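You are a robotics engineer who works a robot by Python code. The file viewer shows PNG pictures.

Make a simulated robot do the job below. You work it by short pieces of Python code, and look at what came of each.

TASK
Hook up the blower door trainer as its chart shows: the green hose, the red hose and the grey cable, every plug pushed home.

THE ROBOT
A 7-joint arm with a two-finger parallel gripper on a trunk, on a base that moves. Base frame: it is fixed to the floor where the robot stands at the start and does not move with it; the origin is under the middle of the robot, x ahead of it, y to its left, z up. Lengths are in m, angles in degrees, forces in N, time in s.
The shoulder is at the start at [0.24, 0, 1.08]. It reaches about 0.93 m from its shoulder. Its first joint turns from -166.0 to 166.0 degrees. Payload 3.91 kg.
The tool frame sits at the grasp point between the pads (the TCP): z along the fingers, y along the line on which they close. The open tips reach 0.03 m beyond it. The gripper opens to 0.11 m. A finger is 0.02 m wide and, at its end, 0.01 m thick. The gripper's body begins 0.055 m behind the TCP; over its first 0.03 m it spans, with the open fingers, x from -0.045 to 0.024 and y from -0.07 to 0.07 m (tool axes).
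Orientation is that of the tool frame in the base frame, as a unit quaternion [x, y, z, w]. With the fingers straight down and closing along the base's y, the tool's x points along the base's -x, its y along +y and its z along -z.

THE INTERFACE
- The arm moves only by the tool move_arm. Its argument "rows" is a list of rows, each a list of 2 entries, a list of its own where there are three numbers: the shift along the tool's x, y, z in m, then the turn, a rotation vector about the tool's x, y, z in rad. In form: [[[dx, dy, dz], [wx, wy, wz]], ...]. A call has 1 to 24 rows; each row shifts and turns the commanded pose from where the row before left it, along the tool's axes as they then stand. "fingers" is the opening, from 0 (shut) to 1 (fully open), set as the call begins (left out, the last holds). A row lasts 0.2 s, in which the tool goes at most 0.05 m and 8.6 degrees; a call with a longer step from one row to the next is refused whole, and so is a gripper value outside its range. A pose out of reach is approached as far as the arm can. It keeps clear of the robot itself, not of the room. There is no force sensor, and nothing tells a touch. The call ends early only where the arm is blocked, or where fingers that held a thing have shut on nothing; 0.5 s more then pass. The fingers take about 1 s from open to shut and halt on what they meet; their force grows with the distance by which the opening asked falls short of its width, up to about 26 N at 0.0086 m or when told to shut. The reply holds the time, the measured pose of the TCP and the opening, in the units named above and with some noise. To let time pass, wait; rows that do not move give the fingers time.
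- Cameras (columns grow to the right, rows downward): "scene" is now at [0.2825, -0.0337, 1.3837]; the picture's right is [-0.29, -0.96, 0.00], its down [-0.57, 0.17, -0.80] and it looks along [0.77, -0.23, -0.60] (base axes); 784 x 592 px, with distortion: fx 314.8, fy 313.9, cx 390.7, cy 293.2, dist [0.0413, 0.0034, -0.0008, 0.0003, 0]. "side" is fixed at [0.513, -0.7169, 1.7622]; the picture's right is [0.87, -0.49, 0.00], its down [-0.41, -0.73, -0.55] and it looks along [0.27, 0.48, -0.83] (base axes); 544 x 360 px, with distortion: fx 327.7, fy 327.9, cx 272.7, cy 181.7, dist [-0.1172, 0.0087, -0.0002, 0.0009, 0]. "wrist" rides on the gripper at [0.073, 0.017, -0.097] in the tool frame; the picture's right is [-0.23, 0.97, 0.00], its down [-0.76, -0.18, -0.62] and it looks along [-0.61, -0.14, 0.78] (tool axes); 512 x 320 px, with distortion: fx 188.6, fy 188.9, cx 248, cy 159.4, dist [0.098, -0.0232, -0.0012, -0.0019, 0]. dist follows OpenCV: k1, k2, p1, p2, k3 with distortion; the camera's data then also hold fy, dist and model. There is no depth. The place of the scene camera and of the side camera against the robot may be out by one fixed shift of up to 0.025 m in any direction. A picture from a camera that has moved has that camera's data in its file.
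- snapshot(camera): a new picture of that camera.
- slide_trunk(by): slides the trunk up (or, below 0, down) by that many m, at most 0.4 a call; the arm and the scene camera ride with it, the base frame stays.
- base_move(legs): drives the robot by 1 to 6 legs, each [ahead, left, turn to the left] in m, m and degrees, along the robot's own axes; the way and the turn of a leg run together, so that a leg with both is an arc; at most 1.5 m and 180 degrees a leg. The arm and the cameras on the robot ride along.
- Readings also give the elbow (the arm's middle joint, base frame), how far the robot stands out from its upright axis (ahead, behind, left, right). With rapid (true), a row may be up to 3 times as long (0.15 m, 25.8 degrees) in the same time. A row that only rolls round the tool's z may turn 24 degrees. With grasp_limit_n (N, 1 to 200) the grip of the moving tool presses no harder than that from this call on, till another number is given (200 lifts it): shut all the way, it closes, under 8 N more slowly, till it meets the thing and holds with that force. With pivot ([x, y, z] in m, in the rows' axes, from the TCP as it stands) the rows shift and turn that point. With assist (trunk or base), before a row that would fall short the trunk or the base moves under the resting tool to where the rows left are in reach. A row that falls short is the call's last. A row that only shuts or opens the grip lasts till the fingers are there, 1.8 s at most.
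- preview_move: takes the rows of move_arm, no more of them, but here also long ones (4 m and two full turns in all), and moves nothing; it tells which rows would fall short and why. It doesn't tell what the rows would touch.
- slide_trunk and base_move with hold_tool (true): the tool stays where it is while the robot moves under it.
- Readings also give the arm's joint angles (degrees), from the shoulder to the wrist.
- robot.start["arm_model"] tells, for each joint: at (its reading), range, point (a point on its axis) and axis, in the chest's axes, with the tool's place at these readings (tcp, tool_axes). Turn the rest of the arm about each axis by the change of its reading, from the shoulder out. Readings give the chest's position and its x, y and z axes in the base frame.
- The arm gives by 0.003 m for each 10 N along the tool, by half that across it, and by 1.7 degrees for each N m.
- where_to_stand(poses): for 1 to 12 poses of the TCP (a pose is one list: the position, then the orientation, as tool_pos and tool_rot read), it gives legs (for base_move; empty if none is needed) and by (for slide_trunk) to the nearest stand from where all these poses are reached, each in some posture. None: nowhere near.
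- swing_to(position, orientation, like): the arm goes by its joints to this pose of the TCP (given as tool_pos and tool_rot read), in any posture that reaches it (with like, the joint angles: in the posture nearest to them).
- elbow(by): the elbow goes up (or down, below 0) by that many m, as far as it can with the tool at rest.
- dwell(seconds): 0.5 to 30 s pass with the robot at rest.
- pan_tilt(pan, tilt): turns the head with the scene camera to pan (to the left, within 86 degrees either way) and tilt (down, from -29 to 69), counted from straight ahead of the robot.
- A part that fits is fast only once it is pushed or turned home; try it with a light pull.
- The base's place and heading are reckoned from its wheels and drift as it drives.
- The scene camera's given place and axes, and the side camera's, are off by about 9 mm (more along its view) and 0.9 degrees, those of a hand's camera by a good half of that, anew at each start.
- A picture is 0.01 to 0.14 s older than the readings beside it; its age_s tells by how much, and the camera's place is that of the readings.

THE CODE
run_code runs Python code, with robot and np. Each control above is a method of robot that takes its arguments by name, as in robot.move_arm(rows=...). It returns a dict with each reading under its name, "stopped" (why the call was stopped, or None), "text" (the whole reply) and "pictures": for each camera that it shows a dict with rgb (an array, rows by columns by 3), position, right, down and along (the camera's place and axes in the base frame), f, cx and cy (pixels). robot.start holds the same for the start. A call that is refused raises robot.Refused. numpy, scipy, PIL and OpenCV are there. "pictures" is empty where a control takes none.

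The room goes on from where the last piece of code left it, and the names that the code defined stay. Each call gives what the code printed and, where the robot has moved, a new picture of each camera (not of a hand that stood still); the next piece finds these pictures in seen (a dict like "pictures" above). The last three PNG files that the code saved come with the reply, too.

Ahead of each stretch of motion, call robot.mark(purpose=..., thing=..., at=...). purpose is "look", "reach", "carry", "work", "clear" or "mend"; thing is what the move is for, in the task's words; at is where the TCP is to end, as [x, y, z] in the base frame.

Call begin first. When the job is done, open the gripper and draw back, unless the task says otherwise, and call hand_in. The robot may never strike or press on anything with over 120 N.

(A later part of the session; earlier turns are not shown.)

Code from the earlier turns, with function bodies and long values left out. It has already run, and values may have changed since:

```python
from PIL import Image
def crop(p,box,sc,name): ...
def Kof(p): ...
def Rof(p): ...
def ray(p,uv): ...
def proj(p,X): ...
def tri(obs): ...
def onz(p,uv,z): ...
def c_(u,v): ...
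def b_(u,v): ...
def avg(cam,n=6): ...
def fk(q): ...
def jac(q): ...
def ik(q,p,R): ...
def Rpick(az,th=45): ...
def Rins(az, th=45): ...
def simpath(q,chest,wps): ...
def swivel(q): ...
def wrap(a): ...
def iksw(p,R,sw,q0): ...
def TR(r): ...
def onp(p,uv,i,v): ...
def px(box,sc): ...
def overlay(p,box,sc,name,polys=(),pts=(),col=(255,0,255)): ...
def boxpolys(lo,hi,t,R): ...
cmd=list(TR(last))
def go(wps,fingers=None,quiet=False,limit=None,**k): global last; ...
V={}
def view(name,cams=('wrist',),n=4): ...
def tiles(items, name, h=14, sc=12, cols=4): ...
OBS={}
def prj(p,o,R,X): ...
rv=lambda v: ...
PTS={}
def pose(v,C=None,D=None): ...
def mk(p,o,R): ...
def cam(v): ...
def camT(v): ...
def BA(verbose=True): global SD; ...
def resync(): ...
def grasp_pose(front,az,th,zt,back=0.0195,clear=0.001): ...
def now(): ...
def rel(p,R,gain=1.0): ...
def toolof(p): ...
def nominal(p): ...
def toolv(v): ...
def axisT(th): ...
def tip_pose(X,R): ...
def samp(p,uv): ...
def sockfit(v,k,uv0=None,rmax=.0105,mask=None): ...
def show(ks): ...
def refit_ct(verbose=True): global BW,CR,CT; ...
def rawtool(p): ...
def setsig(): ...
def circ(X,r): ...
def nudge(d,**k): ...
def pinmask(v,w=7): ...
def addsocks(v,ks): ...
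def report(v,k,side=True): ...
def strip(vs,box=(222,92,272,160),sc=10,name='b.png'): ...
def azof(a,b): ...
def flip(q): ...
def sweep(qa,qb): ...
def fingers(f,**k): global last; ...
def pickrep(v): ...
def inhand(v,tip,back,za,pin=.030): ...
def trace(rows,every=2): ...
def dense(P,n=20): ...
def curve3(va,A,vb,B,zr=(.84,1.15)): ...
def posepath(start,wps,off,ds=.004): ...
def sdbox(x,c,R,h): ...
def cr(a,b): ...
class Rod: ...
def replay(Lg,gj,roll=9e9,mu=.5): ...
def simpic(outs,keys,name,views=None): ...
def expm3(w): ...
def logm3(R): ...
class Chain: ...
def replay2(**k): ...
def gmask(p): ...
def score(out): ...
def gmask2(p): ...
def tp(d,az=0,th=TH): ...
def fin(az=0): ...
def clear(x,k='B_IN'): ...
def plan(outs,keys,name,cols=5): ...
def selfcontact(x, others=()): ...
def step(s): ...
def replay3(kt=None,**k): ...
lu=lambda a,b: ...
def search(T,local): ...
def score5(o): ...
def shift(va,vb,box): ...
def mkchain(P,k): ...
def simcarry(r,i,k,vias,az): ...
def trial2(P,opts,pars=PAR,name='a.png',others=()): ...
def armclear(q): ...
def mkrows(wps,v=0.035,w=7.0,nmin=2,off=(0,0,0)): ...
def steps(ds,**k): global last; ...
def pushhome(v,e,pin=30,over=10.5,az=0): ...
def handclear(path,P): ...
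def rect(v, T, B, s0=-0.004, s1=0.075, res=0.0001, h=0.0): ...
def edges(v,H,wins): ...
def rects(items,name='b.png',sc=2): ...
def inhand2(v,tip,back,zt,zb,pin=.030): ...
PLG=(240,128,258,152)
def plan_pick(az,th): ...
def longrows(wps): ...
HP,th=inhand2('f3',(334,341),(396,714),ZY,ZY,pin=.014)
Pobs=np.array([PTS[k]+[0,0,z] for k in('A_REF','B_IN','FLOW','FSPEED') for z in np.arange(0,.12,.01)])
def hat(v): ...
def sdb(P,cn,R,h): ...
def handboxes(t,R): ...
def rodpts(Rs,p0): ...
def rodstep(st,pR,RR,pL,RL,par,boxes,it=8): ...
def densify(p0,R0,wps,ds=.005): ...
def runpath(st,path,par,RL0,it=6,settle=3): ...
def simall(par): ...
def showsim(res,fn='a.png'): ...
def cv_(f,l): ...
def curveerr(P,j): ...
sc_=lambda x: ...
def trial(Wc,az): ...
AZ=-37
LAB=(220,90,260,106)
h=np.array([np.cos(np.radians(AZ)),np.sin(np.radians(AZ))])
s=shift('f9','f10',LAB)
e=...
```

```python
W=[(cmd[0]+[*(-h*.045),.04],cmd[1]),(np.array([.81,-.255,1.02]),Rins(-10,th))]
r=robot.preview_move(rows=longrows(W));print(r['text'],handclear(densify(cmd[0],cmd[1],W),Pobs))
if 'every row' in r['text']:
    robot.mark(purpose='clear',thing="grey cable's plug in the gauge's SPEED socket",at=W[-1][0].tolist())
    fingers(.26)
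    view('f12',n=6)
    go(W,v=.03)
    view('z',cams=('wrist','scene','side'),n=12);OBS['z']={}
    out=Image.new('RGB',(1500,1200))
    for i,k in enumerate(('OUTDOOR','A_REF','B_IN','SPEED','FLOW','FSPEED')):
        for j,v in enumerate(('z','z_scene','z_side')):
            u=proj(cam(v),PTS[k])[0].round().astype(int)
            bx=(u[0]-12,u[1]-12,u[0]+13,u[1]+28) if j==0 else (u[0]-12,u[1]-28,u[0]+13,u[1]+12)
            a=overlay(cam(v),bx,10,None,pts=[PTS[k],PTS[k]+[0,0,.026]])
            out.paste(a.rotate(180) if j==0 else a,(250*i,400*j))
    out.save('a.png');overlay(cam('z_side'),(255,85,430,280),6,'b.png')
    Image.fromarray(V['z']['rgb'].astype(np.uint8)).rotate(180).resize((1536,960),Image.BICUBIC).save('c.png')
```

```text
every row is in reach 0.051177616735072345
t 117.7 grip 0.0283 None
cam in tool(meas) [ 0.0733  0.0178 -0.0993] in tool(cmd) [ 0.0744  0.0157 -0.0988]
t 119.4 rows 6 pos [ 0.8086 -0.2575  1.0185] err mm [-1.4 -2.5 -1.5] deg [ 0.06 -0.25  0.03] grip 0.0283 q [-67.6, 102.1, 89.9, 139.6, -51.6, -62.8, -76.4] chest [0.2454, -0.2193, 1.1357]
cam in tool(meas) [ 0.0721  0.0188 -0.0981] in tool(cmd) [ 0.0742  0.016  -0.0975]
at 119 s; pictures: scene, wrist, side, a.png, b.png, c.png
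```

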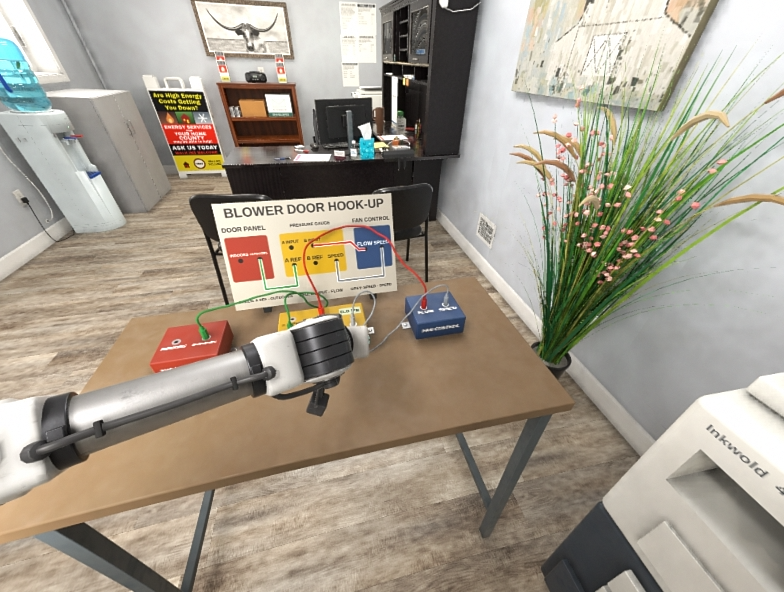

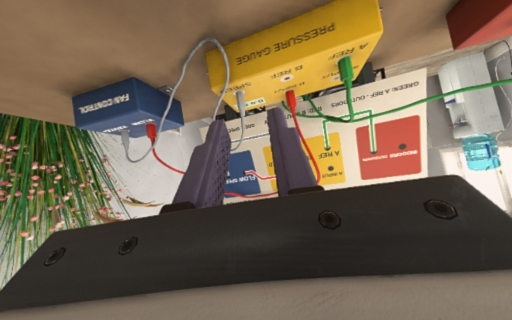

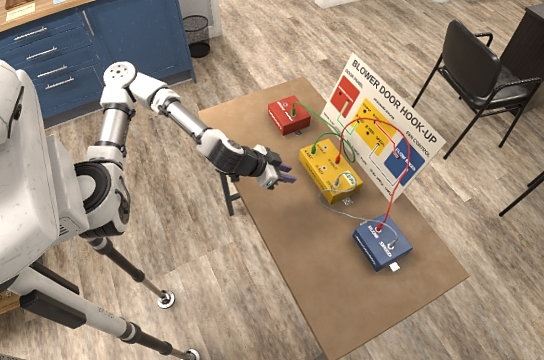

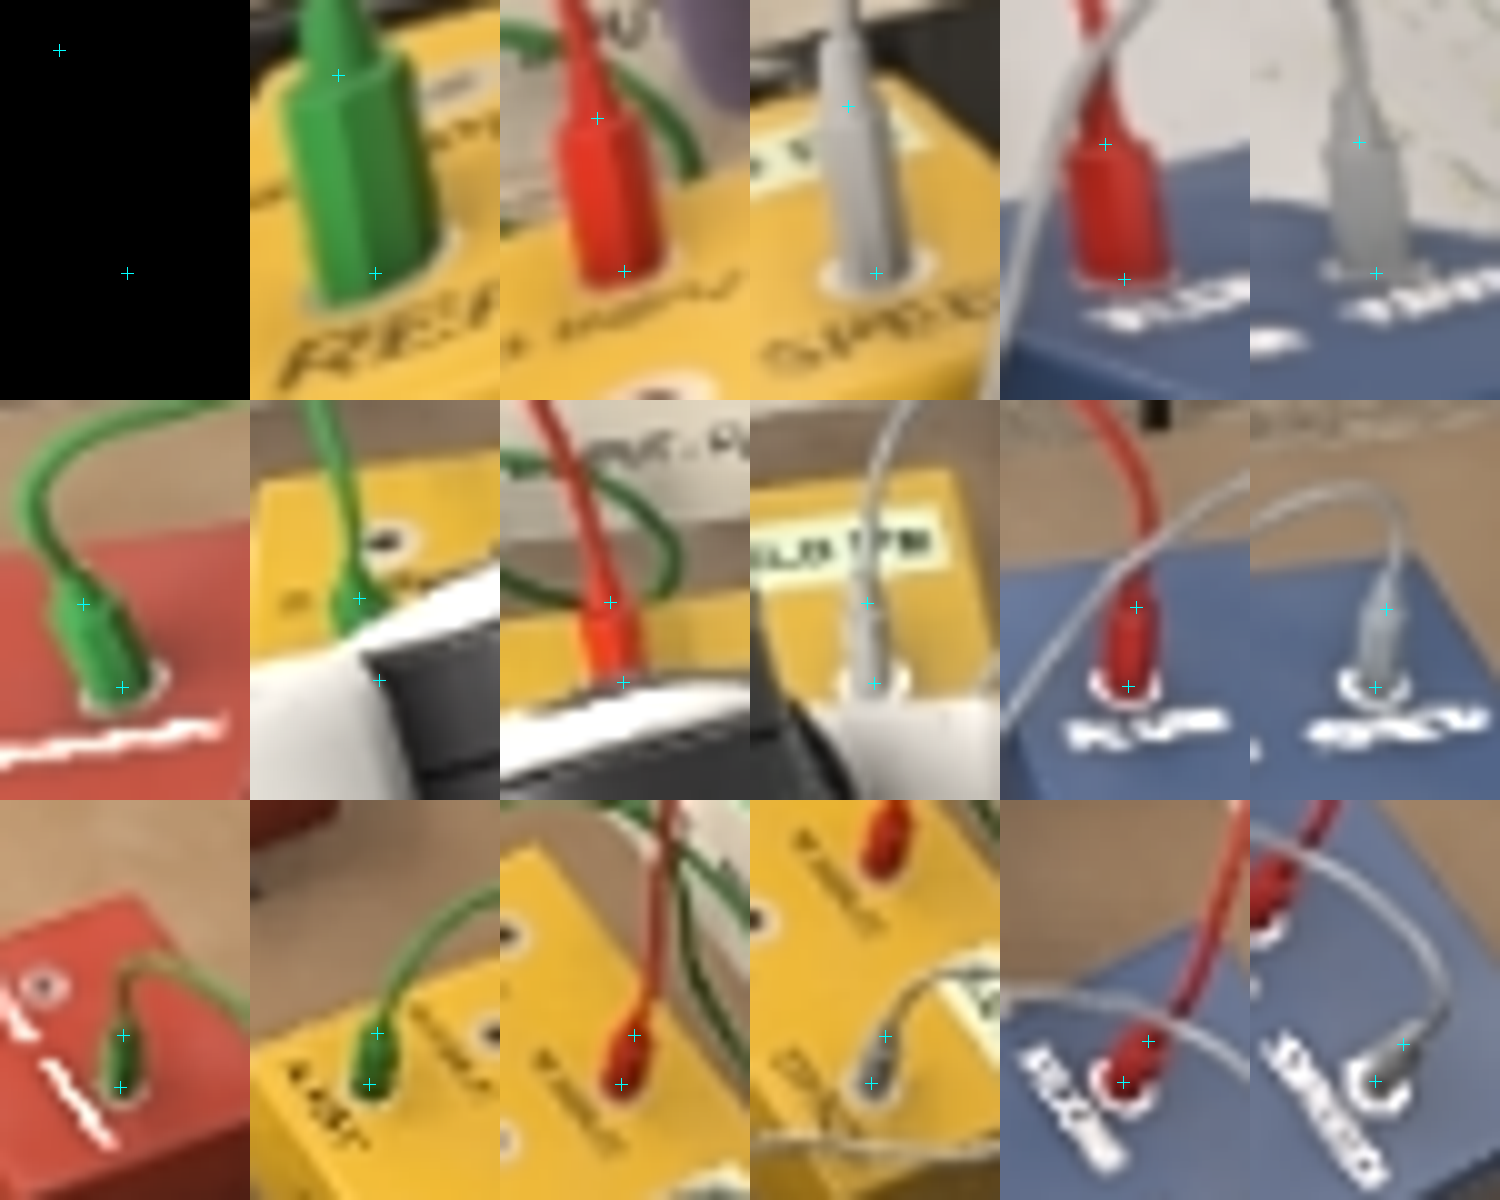

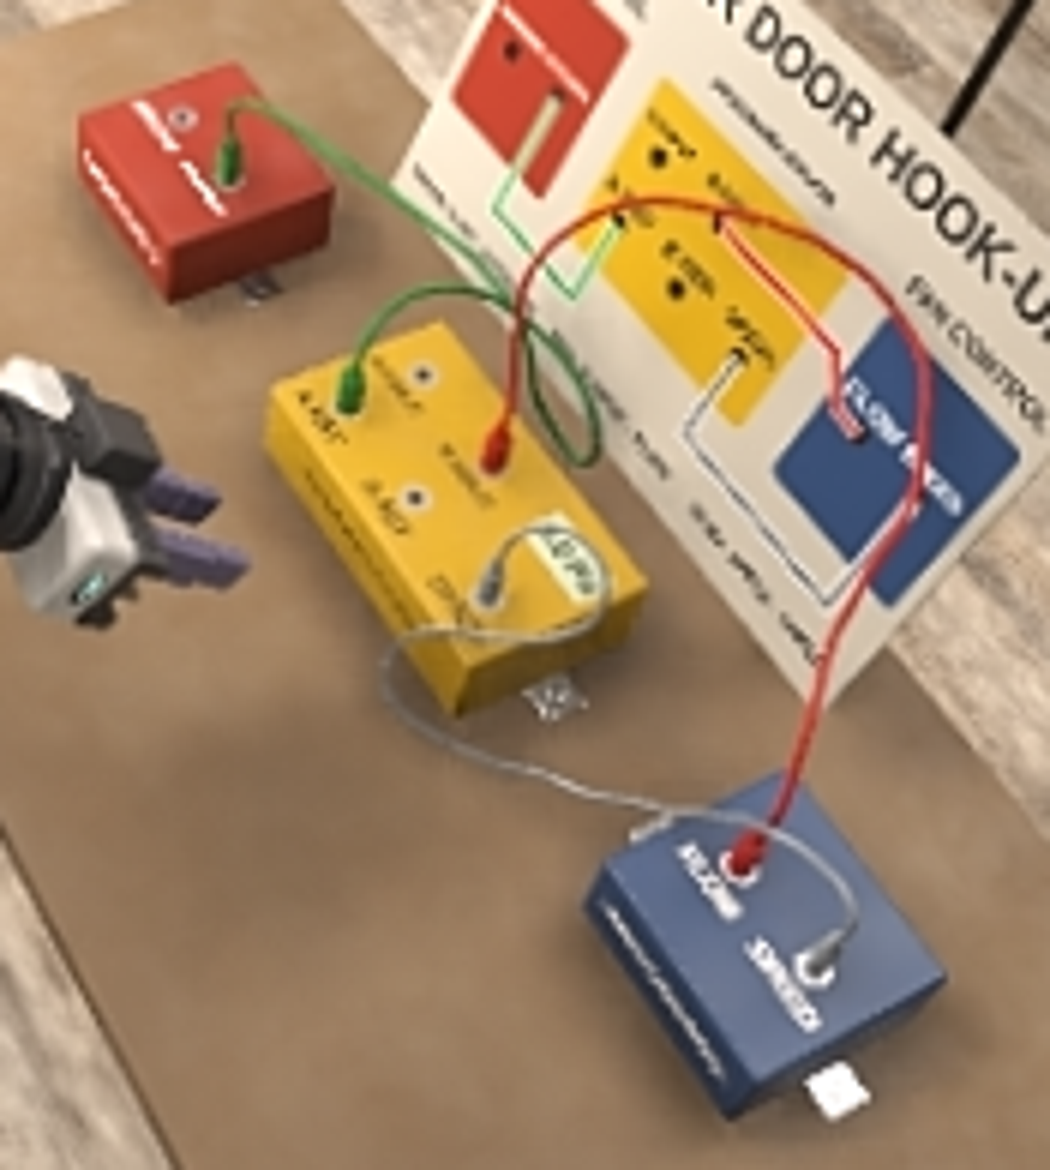

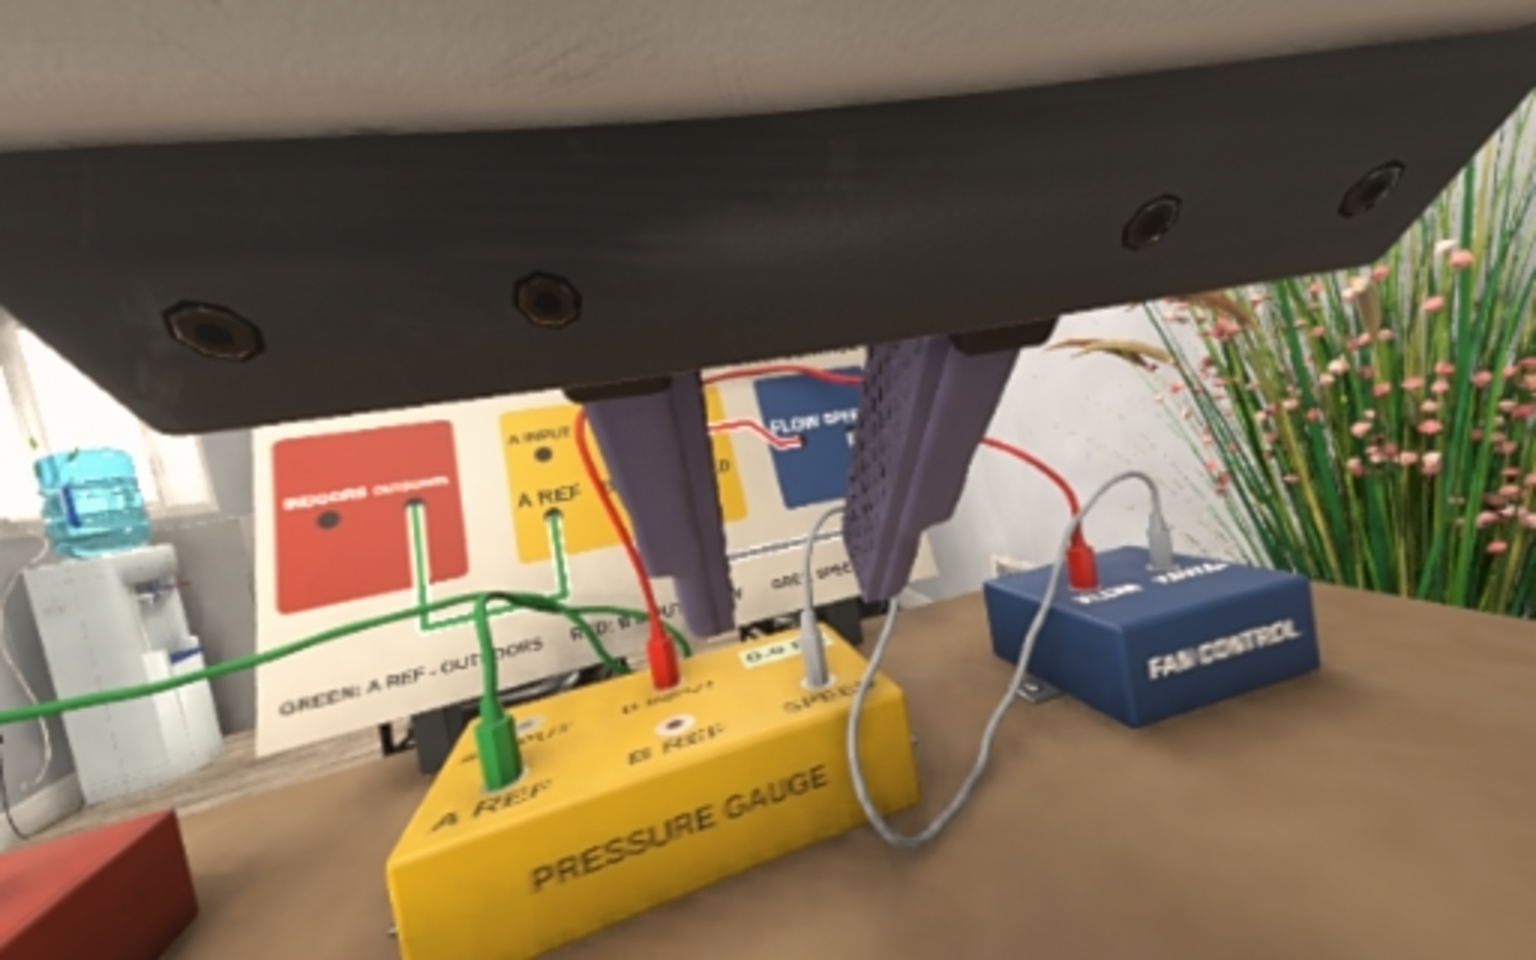

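Request:
hand_in()

```text
Handed in.
```

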